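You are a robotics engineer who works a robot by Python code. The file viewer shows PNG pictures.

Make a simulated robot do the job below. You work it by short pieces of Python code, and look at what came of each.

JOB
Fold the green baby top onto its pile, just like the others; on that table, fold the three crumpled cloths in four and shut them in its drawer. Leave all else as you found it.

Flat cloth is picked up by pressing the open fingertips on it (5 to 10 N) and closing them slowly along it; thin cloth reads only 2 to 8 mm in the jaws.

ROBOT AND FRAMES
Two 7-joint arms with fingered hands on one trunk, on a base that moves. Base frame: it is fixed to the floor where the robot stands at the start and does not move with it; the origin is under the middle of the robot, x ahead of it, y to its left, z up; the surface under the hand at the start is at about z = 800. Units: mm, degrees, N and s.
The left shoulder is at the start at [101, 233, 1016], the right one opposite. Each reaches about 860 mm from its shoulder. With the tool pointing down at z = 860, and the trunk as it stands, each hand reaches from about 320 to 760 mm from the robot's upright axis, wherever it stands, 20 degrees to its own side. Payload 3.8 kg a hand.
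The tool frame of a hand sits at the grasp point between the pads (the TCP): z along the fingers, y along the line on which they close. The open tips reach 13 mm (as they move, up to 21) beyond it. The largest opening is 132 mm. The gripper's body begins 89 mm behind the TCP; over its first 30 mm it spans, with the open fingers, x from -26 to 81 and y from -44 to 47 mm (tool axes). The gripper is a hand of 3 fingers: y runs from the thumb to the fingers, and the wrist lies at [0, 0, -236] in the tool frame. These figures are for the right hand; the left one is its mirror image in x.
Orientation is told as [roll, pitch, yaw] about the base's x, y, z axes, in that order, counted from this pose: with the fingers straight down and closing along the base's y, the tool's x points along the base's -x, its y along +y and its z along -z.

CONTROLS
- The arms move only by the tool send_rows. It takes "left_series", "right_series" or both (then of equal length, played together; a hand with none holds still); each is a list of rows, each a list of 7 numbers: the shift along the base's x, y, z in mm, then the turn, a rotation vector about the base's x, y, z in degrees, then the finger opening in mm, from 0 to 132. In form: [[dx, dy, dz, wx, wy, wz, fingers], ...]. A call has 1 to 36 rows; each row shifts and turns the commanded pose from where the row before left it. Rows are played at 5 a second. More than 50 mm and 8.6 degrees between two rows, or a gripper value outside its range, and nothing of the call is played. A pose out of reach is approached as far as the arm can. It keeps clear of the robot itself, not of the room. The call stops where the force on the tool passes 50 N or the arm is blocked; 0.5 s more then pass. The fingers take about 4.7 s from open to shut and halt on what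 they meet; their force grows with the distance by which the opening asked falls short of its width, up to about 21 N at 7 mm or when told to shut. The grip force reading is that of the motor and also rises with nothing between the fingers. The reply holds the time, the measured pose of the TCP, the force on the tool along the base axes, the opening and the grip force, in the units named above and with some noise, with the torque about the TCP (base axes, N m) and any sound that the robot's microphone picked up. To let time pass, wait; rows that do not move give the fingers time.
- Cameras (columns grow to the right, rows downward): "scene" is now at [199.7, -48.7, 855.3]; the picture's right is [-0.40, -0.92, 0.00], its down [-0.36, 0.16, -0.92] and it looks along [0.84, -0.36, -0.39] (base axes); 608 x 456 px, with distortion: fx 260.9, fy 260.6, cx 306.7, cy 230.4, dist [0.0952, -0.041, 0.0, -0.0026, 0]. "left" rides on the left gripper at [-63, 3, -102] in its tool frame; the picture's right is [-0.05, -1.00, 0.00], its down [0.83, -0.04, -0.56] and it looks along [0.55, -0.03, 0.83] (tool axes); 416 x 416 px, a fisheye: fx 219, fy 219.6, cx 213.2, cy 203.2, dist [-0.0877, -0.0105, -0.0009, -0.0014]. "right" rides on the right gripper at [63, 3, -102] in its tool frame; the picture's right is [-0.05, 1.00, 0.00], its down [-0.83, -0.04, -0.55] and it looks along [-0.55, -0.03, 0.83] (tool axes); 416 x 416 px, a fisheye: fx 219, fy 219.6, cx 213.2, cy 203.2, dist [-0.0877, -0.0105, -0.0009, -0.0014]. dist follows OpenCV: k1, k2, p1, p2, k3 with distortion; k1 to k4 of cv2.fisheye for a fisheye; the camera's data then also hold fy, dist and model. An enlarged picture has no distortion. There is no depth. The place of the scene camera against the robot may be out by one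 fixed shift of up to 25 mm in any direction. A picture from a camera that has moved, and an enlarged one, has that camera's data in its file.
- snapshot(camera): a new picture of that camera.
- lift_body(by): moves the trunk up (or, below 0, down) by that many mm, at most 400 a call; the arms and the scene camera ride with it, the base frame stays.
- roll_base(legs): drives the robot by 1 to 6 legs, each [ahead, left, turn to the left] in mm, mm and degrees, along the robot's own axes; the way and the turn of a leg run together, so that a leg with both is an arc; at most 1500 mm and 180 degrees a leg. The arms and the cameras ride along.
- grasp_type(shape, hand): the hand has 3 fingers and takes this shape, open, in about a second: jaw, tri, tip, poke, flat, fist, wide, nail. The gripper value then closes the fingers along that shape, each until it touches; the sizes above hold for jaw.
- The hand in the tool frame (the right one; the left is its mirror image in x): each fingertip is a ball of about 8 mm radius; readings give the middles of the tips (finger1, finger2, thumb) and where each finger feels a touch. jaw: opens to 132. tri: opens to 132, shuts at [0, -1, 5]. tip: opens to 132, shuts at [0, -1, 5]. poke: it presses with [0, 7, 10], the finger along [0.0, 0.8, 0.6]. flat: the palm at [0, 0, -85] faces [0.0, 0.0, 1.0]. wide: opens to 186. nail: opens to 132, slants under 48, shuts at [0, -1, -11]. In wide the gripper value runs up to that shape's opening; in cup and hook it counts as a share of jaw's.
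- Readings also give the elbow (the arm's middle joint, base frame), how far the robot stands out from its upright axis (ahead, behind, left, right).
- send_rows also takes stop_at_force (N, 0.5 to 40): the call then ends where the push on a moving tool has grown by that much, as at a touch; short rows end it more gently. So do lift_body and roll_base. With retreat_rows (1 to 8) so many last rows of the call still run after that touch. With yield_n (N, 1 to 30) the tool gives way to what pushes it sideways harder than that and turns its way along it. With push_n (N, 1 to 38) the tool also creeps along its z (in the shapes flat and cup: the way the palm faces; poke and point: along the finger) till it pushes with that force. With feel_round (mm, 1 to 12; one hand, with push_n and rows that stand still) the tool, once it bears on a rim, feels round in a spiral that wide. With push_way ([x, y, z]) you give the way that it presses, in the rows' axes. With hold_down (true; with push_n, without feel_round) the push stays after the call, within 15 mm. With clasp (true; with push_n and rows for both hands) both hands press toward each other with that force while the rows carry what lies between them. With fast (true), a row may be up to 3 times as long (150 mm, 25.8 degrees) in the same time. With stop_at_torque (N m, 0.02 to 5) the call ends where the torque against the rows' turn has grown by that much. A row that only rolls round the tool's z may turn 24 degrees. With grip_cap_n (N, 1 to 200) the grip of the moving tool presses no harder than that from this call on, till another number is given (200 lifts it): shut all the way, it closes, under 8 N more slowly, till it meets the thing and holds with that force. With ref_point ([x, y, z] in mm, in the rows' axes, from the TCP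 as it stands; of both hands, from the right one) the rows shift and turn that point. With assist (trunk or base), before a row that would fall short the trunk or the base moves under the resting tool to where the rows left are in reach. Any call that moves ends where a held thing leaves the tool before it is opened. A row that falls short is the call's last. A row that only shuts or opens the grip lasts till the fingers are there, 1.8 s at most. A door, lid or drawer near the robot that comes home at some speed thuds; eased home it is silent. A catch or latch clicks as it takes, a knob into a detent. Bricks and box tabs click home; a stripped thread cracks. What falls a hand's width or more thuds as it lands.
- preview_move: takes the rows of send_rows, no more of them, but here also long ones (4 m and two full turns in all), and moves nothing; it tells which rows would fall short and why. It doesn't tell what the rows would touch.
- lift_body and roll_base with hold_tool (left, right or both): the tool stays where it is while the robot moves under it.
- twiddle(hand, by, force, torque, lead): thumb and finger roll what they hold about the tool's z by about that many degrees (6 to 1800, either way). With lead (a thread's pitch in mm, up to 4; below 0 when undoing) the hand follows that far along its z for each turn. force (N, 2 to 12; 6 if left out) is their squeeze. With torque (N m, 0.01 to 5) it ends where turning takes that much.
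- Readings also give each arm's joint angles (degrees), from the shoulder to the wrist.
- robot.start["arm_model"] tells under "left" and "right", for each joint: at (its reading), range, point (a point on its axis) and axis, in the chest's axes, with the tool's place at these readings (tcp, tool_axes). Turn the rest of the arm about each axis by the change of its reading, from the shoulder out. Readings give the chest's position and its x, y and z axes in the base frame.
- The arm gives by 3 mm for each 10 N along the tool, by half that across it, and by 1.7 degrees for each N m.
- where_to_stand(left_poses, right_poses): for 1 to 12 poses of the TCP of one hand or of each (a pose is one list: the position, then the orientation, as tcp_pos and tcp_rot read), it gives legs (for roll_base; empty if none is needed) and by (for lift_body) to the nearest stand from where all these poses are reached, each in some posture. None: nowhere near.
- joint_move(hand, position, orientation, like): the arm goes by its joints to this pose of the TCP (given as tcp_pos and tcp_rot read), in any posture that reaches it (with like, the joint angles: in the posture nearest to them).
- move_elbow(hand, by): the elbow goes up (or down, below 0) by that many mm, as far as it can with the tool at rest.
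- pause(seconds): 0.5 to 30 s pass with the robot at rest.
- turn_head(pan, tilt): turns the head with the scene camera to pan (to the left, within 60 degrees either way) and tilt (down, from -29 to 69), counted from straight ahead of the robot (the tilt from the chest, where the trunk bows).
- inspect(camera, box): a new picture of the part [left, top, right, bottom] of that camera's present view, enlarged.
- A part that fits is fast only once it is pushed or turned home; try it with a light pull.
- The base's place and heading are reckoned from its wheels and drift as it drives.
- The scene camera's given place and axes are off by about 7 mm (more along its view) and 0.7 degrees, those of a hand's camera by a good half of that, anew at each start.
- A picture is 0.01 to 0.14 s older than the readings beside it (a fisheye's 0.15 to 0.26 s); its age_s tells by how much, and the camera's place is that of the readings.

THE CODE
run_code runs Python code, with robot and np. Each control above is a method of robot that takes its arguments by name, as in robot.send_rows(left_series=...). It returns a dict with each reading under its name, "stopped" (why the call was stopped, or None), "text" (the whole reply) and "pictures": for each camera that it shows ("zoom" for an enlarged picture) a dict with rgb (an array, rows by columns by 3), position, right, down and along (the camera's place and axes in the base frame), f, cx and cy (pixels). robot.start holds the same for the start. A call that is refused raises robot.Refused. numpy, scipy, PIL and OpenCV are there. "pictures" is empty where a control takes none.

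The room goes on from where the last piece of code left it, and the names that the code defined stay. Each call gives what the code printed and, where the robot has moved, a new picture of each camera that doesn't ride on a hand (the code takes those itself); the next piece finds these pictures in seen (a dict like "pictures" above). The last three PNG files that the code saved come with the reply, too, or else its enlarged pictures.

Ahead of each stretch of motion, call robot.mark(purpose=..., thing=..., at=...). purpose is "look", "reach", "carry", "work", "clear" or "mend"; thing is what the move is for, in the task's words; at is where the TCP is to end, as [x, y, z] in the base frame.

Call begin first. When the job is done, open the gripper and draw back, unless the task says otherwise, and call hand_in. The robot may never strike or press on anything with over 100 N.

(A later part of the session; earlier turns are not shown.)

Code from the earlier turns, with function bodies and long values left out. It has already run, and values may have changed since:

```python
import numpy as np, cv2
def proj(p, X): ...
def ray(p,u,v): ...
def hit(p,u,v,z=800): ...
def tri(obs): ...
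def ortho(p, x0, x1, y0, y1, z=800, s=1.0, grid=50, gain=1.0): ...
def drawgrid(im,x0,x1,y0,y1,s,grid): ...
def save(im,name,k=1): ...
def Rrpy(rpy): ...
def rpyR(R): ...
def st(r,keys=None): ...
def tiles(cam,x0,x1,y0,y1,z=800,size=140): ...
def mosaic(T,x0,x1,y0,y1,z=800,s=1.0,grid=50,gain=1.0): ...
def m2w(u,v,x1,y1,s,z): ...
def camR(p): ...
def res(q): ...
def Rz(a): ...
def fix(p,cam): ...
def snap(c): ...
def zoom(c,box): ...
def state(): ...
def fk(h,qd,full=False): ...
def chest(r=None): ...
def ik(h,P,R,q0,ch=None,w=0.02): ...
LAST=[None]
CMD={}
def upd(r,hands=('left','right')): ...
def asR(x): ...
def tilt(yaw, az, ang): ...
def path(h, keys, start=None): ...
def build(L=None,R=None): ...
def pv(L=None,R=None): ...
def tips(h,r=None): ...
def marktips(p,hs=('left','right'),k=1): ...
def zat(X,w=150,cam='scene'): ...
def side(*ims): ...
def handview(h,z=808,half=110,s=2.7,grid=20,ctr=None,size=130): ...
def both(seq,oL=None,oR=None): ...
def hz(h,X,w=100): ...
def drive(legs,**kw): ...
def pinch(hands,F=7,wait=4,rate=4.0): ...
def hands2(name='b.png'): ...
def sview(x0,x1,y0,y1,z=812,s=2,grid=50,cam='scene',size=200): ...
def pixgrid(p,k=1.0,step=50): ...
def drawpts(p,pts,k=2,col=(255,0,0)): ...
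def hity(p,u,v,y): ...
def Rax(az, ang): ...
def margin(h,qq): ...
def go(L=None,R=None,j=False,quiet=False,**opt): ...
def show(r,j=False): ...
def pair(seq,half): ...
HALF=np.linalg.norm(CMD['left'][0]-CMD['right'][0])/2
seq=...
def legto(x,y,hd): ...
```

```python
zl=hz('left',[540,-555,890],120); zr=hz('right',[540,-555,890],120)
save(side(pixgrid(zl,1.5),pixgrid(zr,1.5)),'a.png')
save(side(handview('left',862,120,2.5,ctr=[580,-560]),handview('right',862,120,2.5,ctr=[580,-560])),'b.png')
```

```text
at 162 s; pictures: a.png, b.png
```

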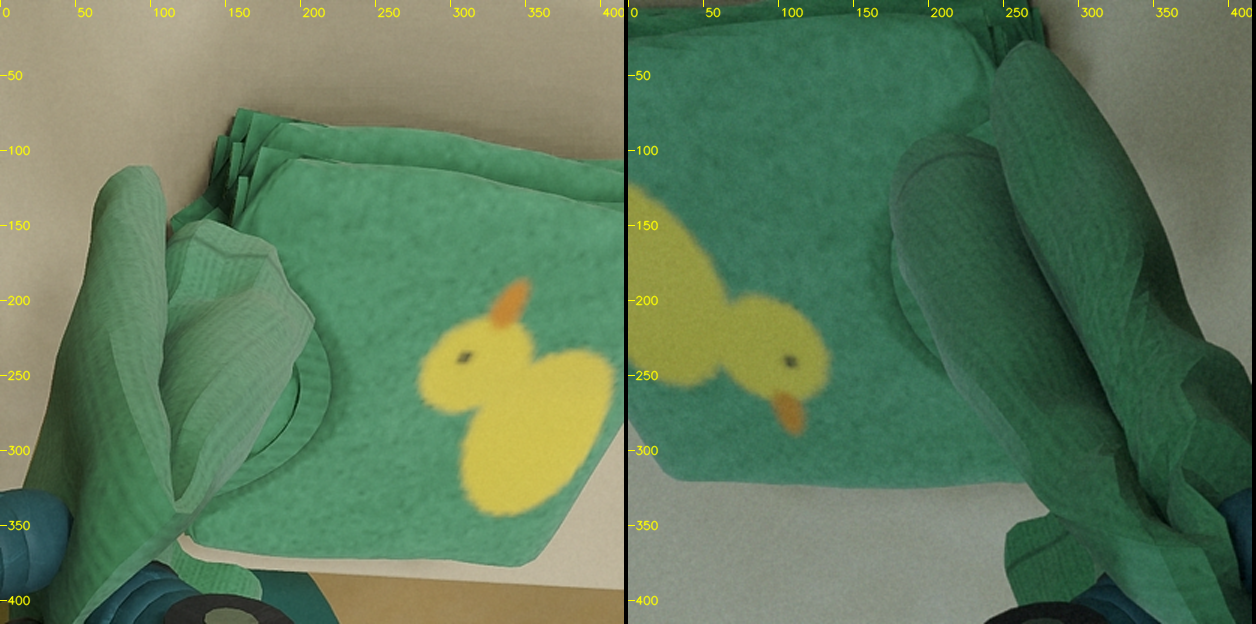

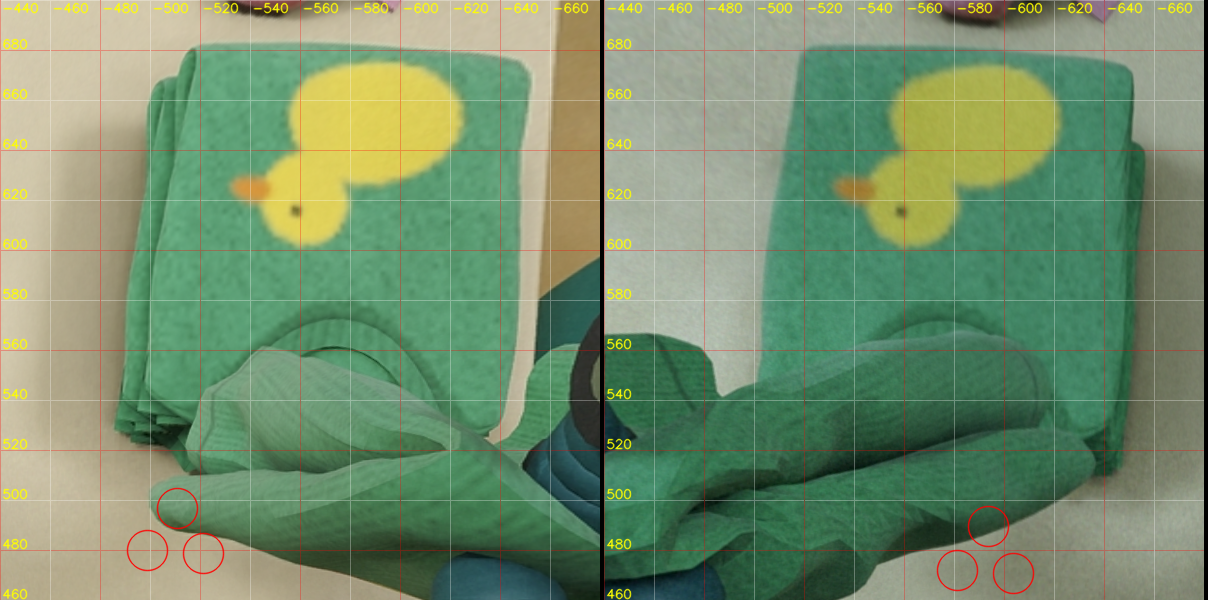

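```python
robot.mark(purpose='carry',thing='folded green baby top (onto its pile)',at=[655,-537,893])
# lean>0: fingers toward yaw-90 (away from me); so negative = toward me
seq=[(5,[446,-563,1030],86,-15,0,0),(5,[446,-563,972],86,-18,0,0),(7,[545,-570,930],86,-18,0,0),(7,[640,-577,897],86,-10,0,0)]
pv(*pair(seq+[(3,[665,-579,893],86,-5,0,0)],HALF))
r=go(*pair(seq[:2],HALF))
save(side(snap('left'),snap('right')),'b.png',1.4)
```

```text
left_series 27 max step 19.6 3.0
right_series 27 max step 19.6 3.0
every row is in reach
left fingertips at the last pose, as now bent (base frame): [[659.0, -526.0, 888.0], [659.0, -549.0, 894.0], [677.0, -539.0, 891.0]]
right fingertips at the last pose, as now bent (base frame): [[649.0, -631.0, 888.0], [652.0, -608.0, 893.0], [668.0, -622.0, 892.0]]
L pos [448.8, -522.6, 973.4] rot [18.0, 12.0, 90.0] F [-0.5, -0.6, -0.2] open 7.4 grip 21.2 
R pos [442.7, -605.1, 973.0] rot [18.0, -11.0, 82.0] F [0.2, 1.2, -0.3] open 7.8 grip 20.9
at 165 s; pictures: scene, b.png
```

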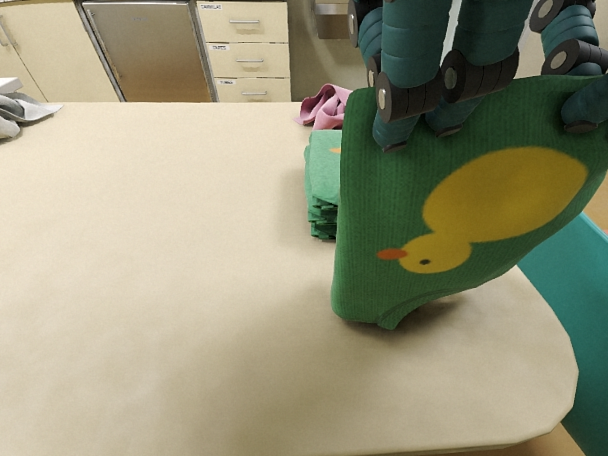

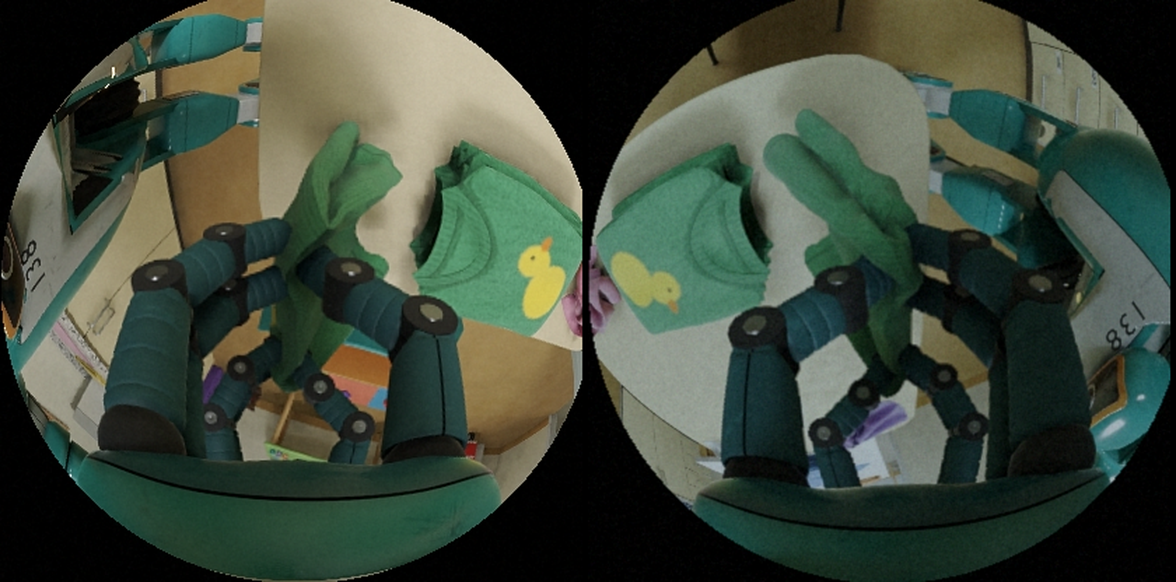

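```python
seq=[(7,[525,-569,935],86,-18,0,0),(9,[640,-577,897],86,-10,0,0)]
r=go(*pair(seq,HALF))
save(side(zat([560,-575,860],230),sview(440,740,-720,-420,885,2,20)),'a.png')
save(side(handview('left',880,120,2.5,ctr=[580,-570]),handview('right',880,120,2.5,ctr=[580,-570])),'b.png')
```

```text
L pos [642.7, -534.8, 897.6] rot [10.0, 13.0, 89.0] F [-0.9, -1.3, -0.5] open 7.4 grip 21.3 
R pos [637.3, -619.0, 898.1] rot [10.0, -12.0, 84.0] F [-0.2, 1.7, 0.6] open 7.6 grip 20.5
at 169 s; pictures: scene, a.png, b.png
```

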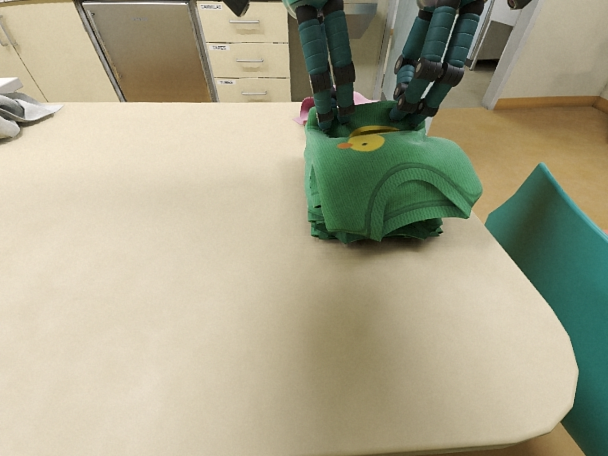

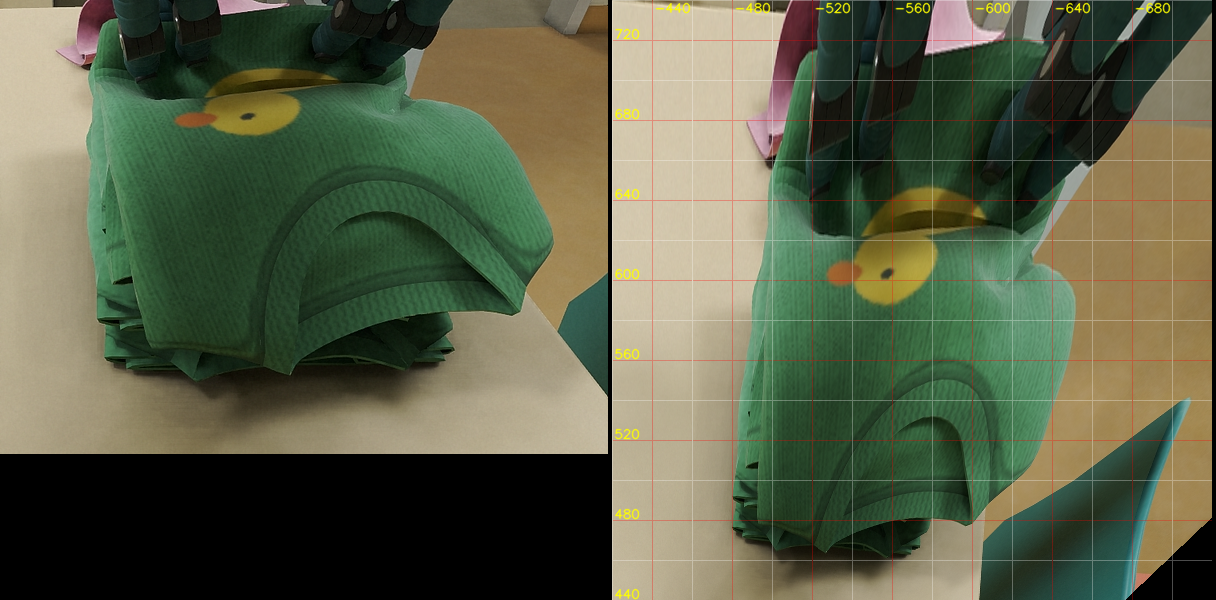

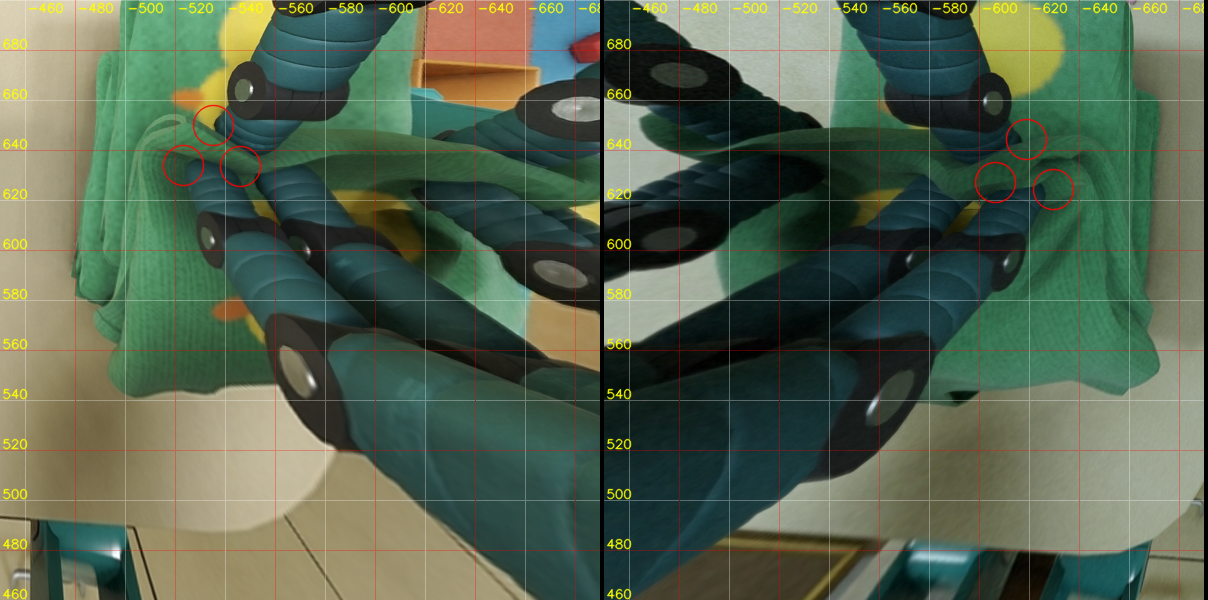

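```python
pl=snap('left'); pr=snap('right'); print(pl['position'],pr['position'])
ref=[[625,-532,862],[616,-558,862],[682,-518,862],[676,-650,862],[548,-500,862],[528,-640,862]]
zl2=hz('left',[660,-540,862],230); zr2=hz('right',[660,-610,862],230)
save(side(drawpts(zl2,ref,1.5),drawpts(zr2,ref,1.5)),'a.png')
save(side(drawpts(pl,ref,1.5),drawpts(pr,ref,1.5)),'b.png')
save(drawpts(zat([560,-520,850],110),ref,1.5),'c.png')
```

```text
[ 659.25020435 -452.01760527  982.51154672] [ 643.64691096 -700.57083363  981.99214144]
at 169 s; pictures: a.png, b.png, c.png
```

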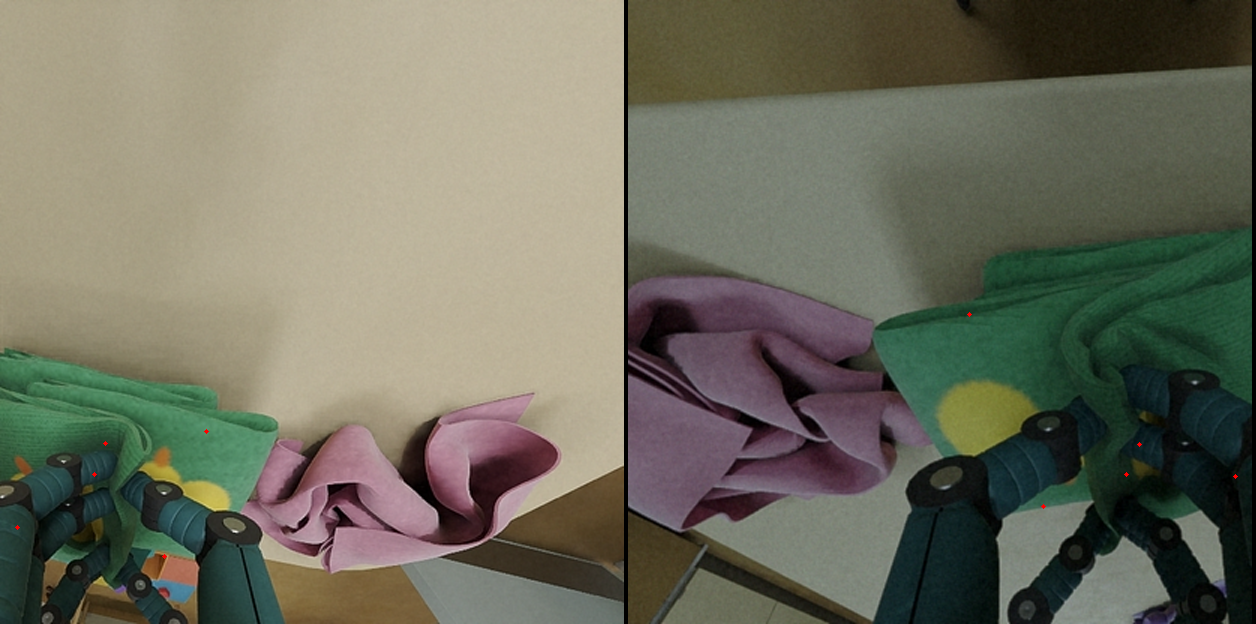

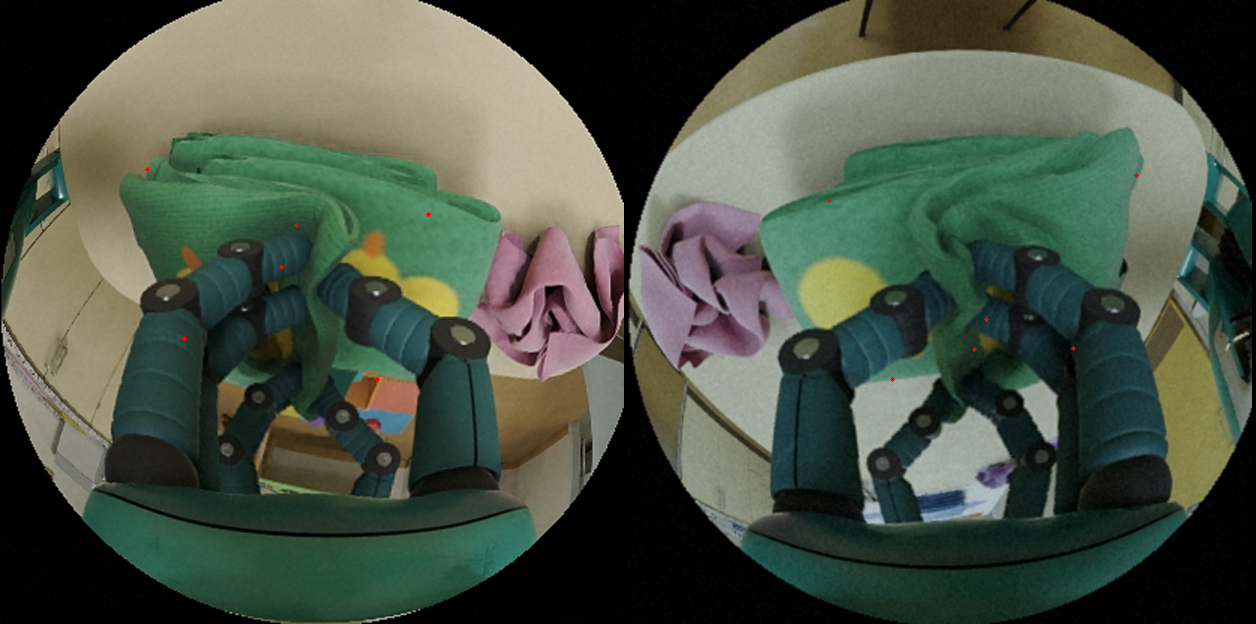

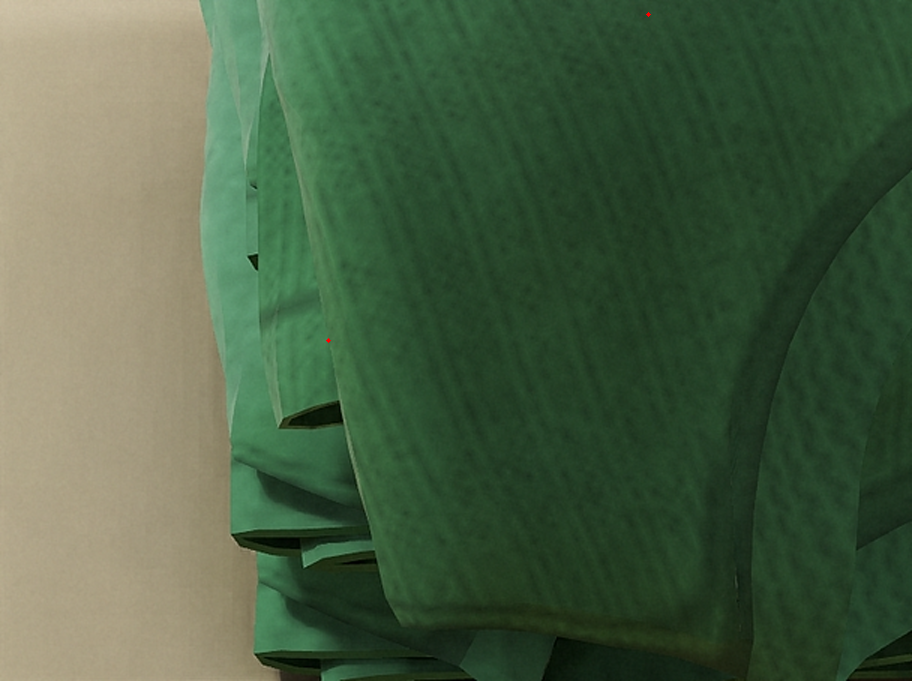

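```python
robot.mark(purpose='mend',thing='top piece of the green pile (pushed back 35 mm)',at=[735,-635,862])
p=CMD['right'][0].copy(); Rr=CMD['right'][1].copy()
Rp=Rax(0,12)@asR(176)
kR=[(5,p+[3,0,0],None,24),(4,p+[6,-14,45],Rax(86,10)@asR(92),42),(11,[735,-636,925],Rp,92)]
pv(None,kR); r=go(None,kR,j=True)
print(tips('right').round(0))
save(side(handview('right',858,110,2.7,ctr=[680,-590]),handview('left',858,110,2.7,ctr=[680,-590])),'b.png')
save(side(zat([560,-575,860],230),snap('right')),'a.png')
```

```text
right_series 20 max step 16.2 7.8
every row is in reach
right fingertips at the last pose, as now bent (base frame): [[746.0, -648.0, 921.0], [723.0, -645.0, 917.0], [735.0, -629.0, 922.0]]
L pos [642.5, -534.9, 896.6] rot [10.0, 13.0, 89.0] F [-0.8, 0.3, -0.5] open 7.4 grip 21.1 q [86, 25, -72, 59, -80, 80, 54]
R pos [735.1, -635.8, 924.3] rot [-1.0, 12.0, 176.0] F [0.2, -0.1, 0.3] open 89.5 grip 0.1 q [88, 31, -73, 58, -100, 77, -50]
[[ 744. -689.  921.]
 [ 721. -688.  916.]
 [ 740. -581.  921.]]
at 175 s; pictures: scene, b.png, a.png
```

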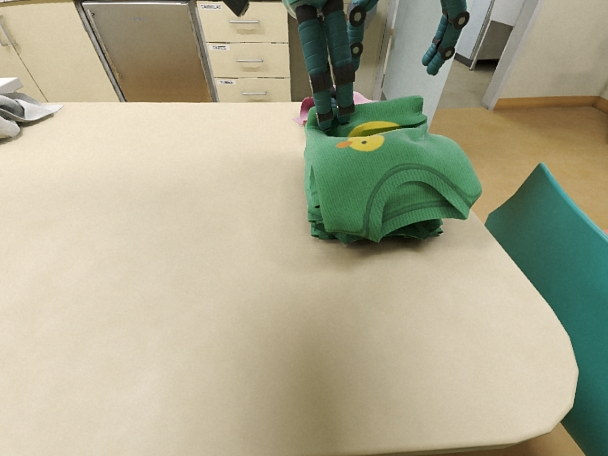

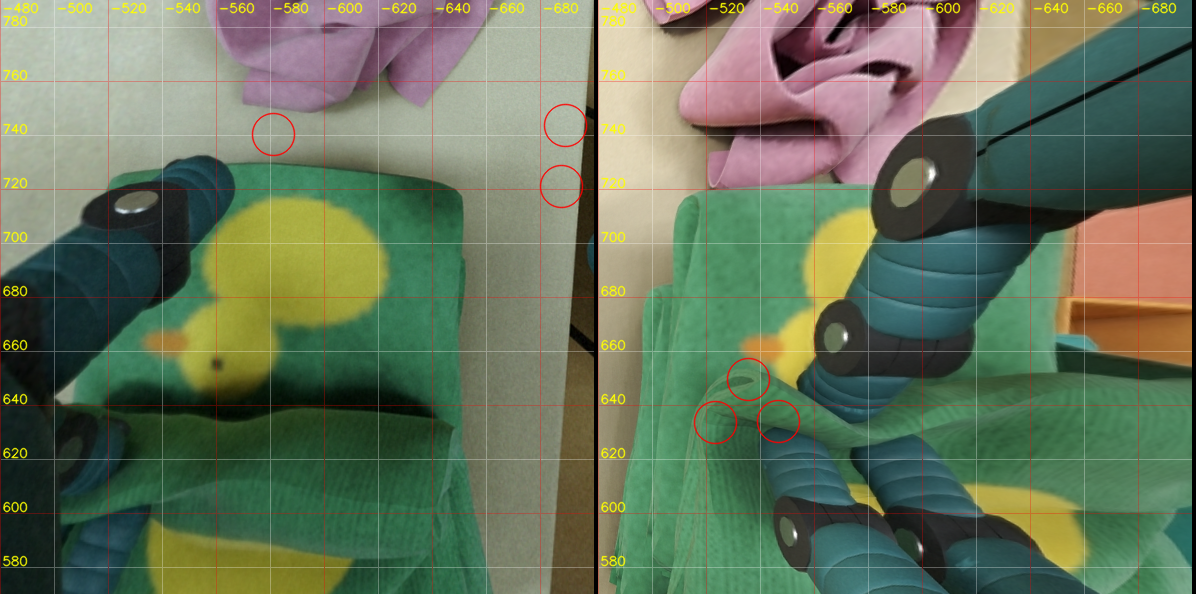

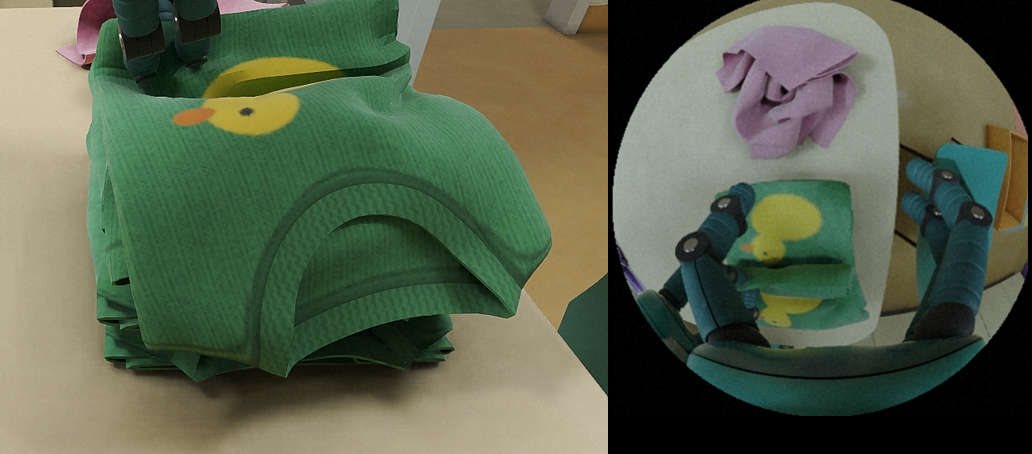

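```python
Rp=Rax(90,10)@Rax(0,10)@asR(176)
def tcp_for(h,X,R,tip):
    return np.array(X,float)-R@np.array(LAST[0][h+'_fingertips'][tip])
p1=tcp_for('right',[744,-586,880],Rp,2); p2=tcp_for('right',[743,-586,854],Rp,2); p3=tcp_for('right',[694,-583,854],Rp,2)
print(p1,p2,p3)
kR=[(4,p1,Rp,None),(3,p2,None,None)]
pv(None,kR+[(8,p3,None,None)]); r=go(None,kR)
r=go(None,[(10,p3,None,None)],stop_at_force=6)
print(tips('right').round(0))
save(side(handview('right',858,110,2.7,ctr=[640,-590]),handview('left',858,110,2.7,ctr=[640,-570])),'b.png')
save(side(zat([560,-575,860],230),snap('right')),'a.png')
```

```text
[ 739.03225802 -640.37248851  873.75067737] [ 738.03225802 -640.37248851  847.75067737] [ 689.03225802 -637.37248851  847.75067737]
right_series 15 max step 14.6 2.6
every row is in reach
right fingertips at the last pose, as now bent (base frame): [[697.0, -690.0, 834.0], [674.0, -687.0, 830.0], [693.0, -583.0, 853.0]]
L pos [642.6, -534.9, 896.7] rot [10.0, 13.0, 89.0] F [-0.6, 0.5, -0.8] open 7.4 grip 21.2 
R pos [737.3, -640.9, 848.5] rot [-11.0, 9.0, 174.0] F [0.0, 0.4, 0.5] open 89.5 grip 0.0 
L pos [642.5, -534.9, 896.6] rot [10.0, 13.0, 89.0] F [-0.7, 0.5, -0.9] open 7.4 grip 20.9 
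R pos [689.8, -637.7, 847.5] rot [-11.0, 10.0, 174.0] F [2.3, -0.5, 1.8] open 92.0 grip 0.0 
   ['right_touch: [-, -, [-7.3, -56.3, 9.3]]']
[[ 698. -690.  835.]
 [ 675. -688.  830.]
 [ 695. -583.  854.]]
at 184 s; pictures: scene, b.png, a.png
```

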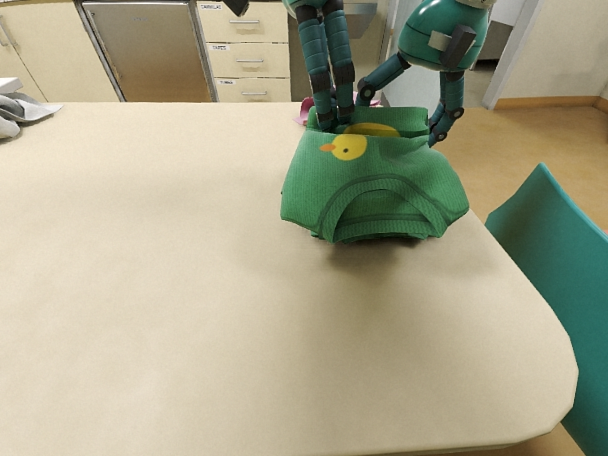

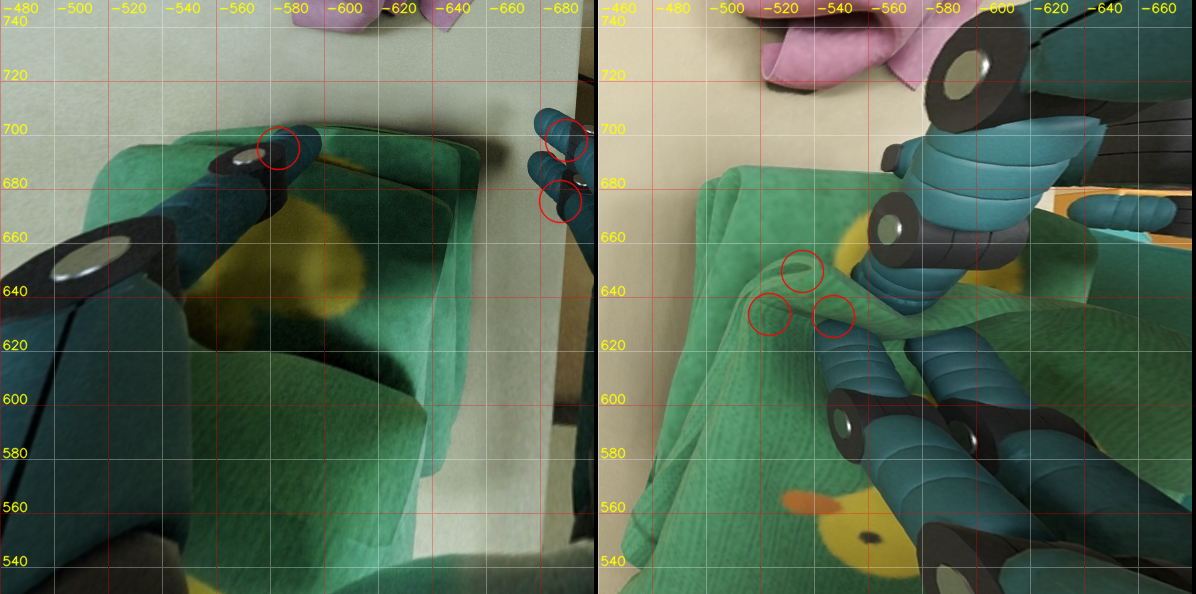

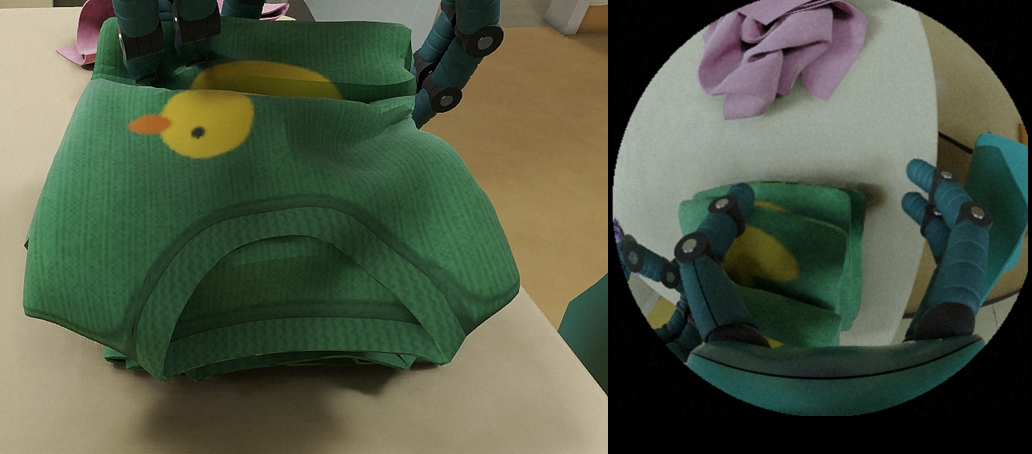

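```python
p=CMD['right'][0].copy()
robot.mark(purpose='mend',thing='folded green baby top (square it on the pile)',at=[632,-612,900])
Rr=Rax(82,12)@asR(80)
kR=[(3,p+[12,0,25],None,88),(4,[700,-650,935],Rax(90,10)@asR(152),70),(9,[630,-618,945],Rr,44)]
pv(None,kR); r=go(None,kR,j=True)
zr=hz('right',[625,-610,895],200); zs=zat([620,-590,895],130); zl=hz('left',[625,-610,895],150)
save(side(pixgrid(zr,1.2),pixgrid(zs,1.1)),'a.png')
save(side(handview('right',890,120,2.5,ctr=[590,-580]),sview(440,740,-720,-420,885,2,20)),'b.png')
```

```text
right_series 16 max step 20.5 8.0
every row is in reach
right fingertips at the last pose, as now bent (base frame): [[575.0, -619.0, 937.0], [579.0, -596.0, 941.0], [683.0, -626.0, 940.0]]
L pos [642.5, -534.7, 896.7] rot [10.0, 13.0, 89.0] F [-0.8, 0.4, -0.5] open 7.4 grip 20.5 q [86, 25, -72, 59, -80, 80, 54]
R pos [629.4, -617.7, 944.4] rot [0.0, -12.0, 80.0] F [0.3, 0.0, 0.3] open 43.9 grip 0.1 q [83, 45, -67, 83, -87, 81, 56]
at 188 s; pictures: scene, a.png, b.png
```

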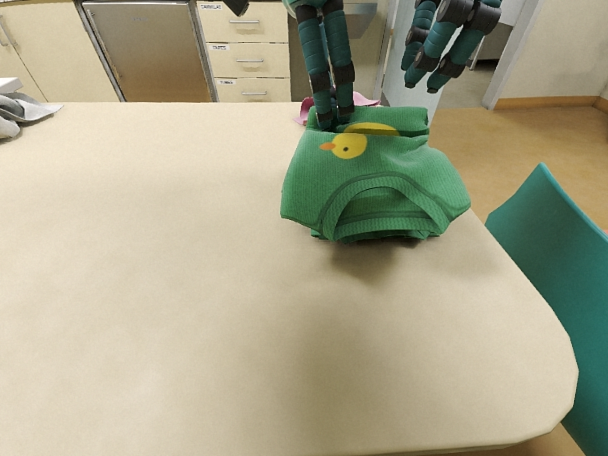

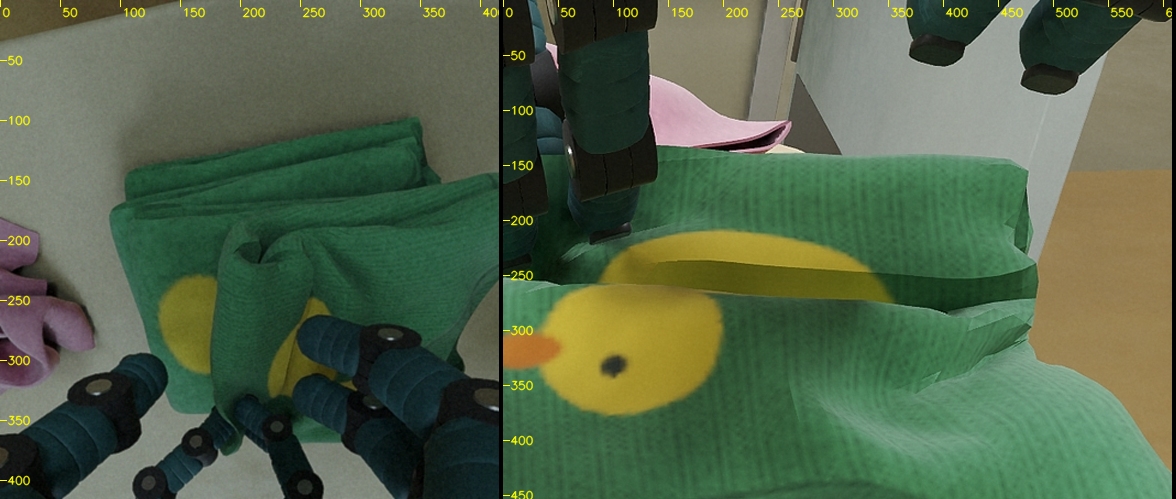

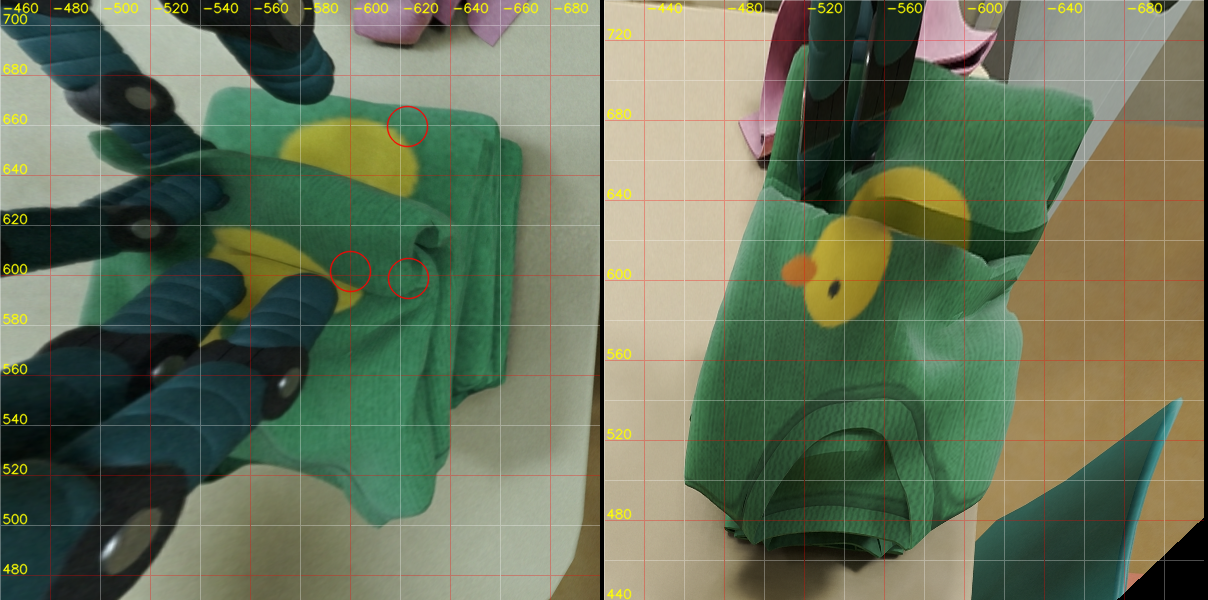

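```python
print('ridge right end',tri([(zr,196,190),(zs,474,155)]))
zr3=hz('right',[495,-590,870],130); zs3=zat([490,-560,870],210)
save(side(pixgrid(zr3,1.2),pixgrid(zs3,1.1)),'a.png')
save(side(hz('left',[500,-520,870],150),hz('left',[620,-520,880],150)),'b.png',1.3)
```

```text
ridge right end (array([ 623.9159902 , -638.95923796,  902.9088073 ]), [9.1, 9.1])
at 188 s; pictures: a.png, b.png
```

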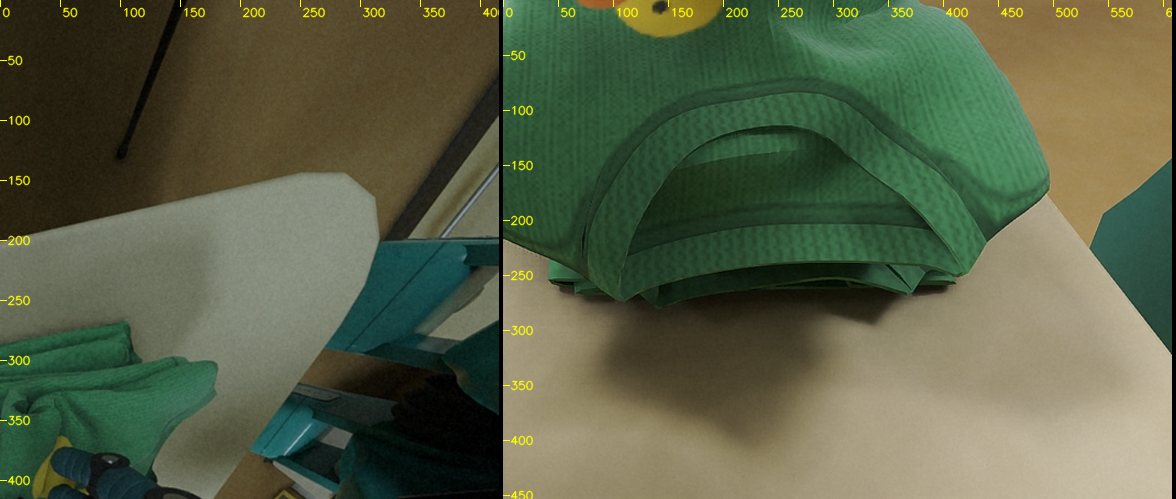

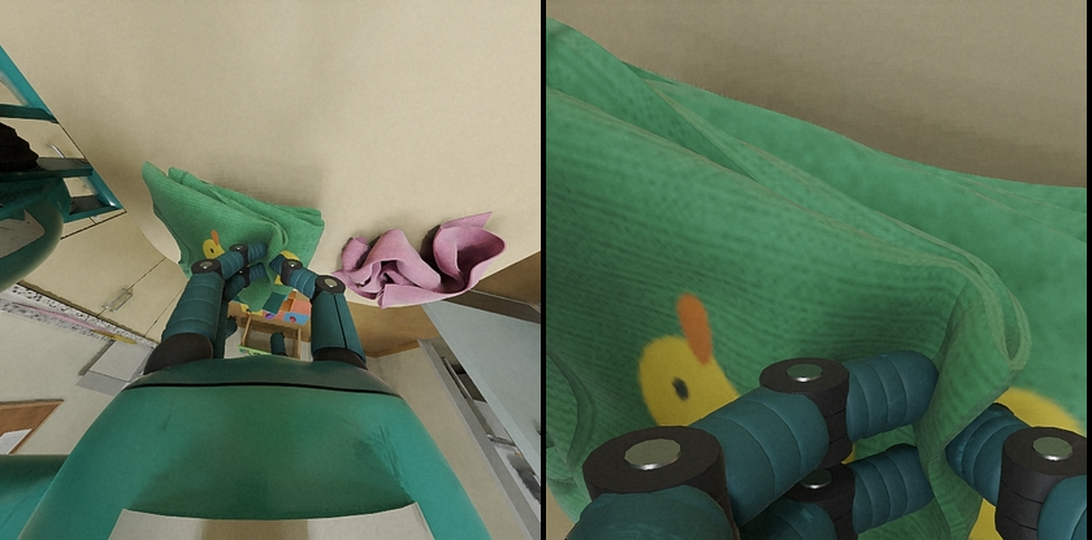

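```python
Rr=Rax(77,12)@asR(77)
r=go(None,[(5,[629,-612,900],Rr,24),(5,[627,-612,899],None,0),(2,None,None,0)])
save(side(zoom('right',[110,70,310,270]),zat([620,-590,895],130)),'a.png')
```

```text
L pos [642.6, -534.8, 896.7] rot [10.0, 13.0, 89.0] F [-0.8, -0.1, -0.5] open 7.4 grip 21.3 
R pos [627.1, -611.8, 899.3] rot [0.0, -12.0, 77.0] F [-0.1, 0.4, 0.4] open 10.1 grip 20.8
at 193 s; pictures: scene, a.png
```

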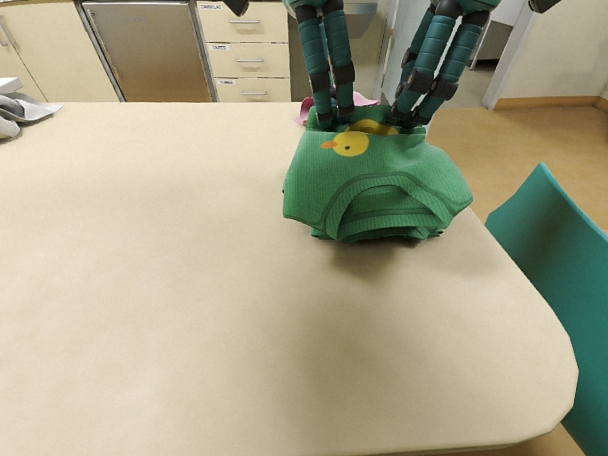

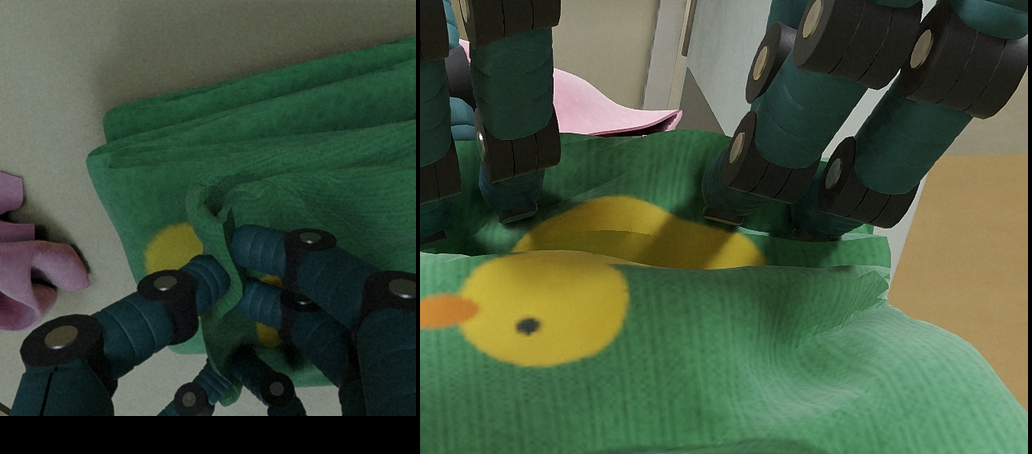

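```python
HALF=np.linalg.norm(CMD['left'][0]-CMD['right'][0])/2; print(HALF)
seq=[(4,[636,-577,930],82,-6,0,0),(5,[662,-582,925],86,-8,0,0),(3,[674,-582,905],86,-6,0,0)]
pv(*pair(seq,HALF+1)); r=go(*pair(seq,HALF+1))
save(side(zat([560,-575,860],230),sview(440,740,-720,-420,885,2,20)),'a.png')
save(side(handview('left',862,120,2.5,ctr=[610,-570]),handview('right',862,120,2.5,ctr=[610,-570])),'b.png')
```

```text
39.291379461657996
left_series 12 max step 11.9 1.5
right_series 12 max step 11.4 1.9
every row is in reach
left fingertips at the last pose, as now bent (base frame): [[668.0, -530.0, 898.0], [668.0, -553.0, 904.0], [685.0, -542.0, 901.0]]
right fingertips at the last pose, as now bent (base frame): [[659.0, -633.0, 900.0], [662.0, -609.0, 905.0], [677.0, -623.0, 903.0]]
L pos [676.7, -541.8, 904.5] rot [6.0, 13.0, 87.0] F [-0.9, -0.7, -0.6] open 7.4 grip 21.2 
R pos [671.4, -622.8, 904.8] rot [6.0, -12.0, 85.0] F [0.3, 1.2, 0.6] open 9.1 grip 21.0
at 196 s; pictures: scene, a.png, b.png
```

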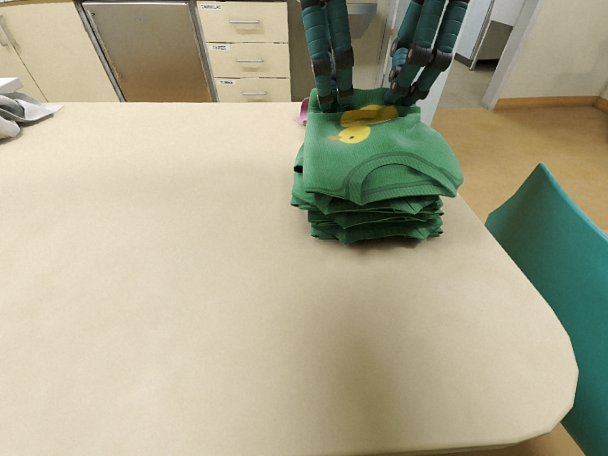

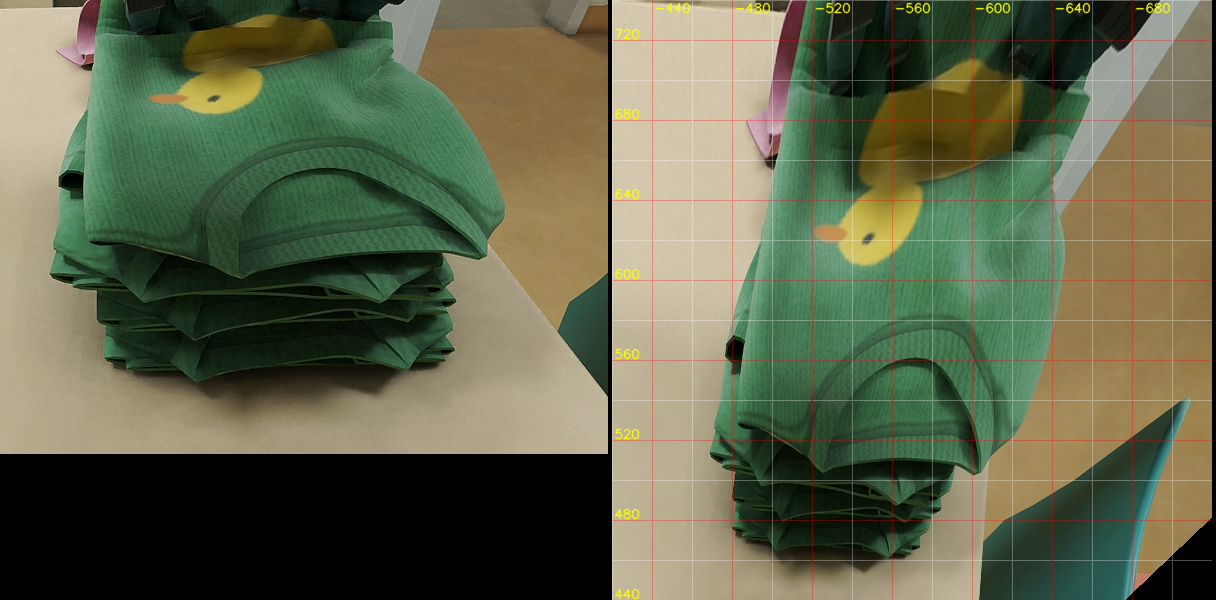

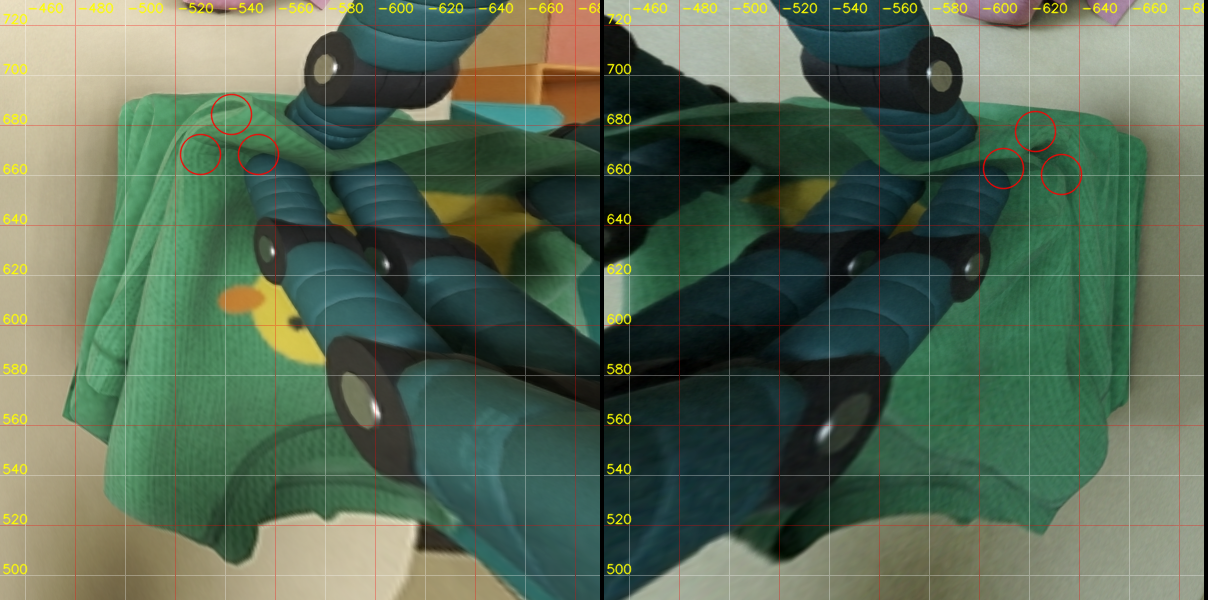

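```python
robot.mark(purpose='mend',thing='folded green baby top (halves uneven)',at=[630,-540,888])
seq=[(4,[668,-583,892],86,-8,0,0),(7,[640,-583,888],86,-16,0,0)]
pv(*pair(seq,HALF+1)); r=go(*pair(seq,HALF+1))
save(side(zat([560,-575,860],230),snap('left')),'a.png')
save(side(handview('left',866,120,2.5,ctr=[590,-560]),handview('right',866,120,2.5,ctr=[590,-580])),'b.png')
```

```text
left_series 11 max step 5.4 1.1
right_series 11 max step 5.4 1.1
every row is in reach
left fingertips at the last pose, as now bent (base frame): [[633.0, -531.0, 884.0], [634.0, -554.0, 888.0], [650.0, -543.0, 883.0]]
right fingertips at the last pose, as now bent (base frame): [[625.0, -633.0, 885.0], [627.0, -609.0, 889.0], [642.0, -623.0, 885.0]]
L pos [643.3, -542.7, 888.1] rot [16.0, 13.0, 90.0] F [0.8, -0.5, 1.6] open 7.4 grip 21.5 
R pos [637.1, -622.7, 888.3] rot [16.0, -12.0, 83.0] F [2.1, 1.5, 3.0] open 8.4 grip 21.2
at 199 s; pictures: scene, a.png, b.png
```

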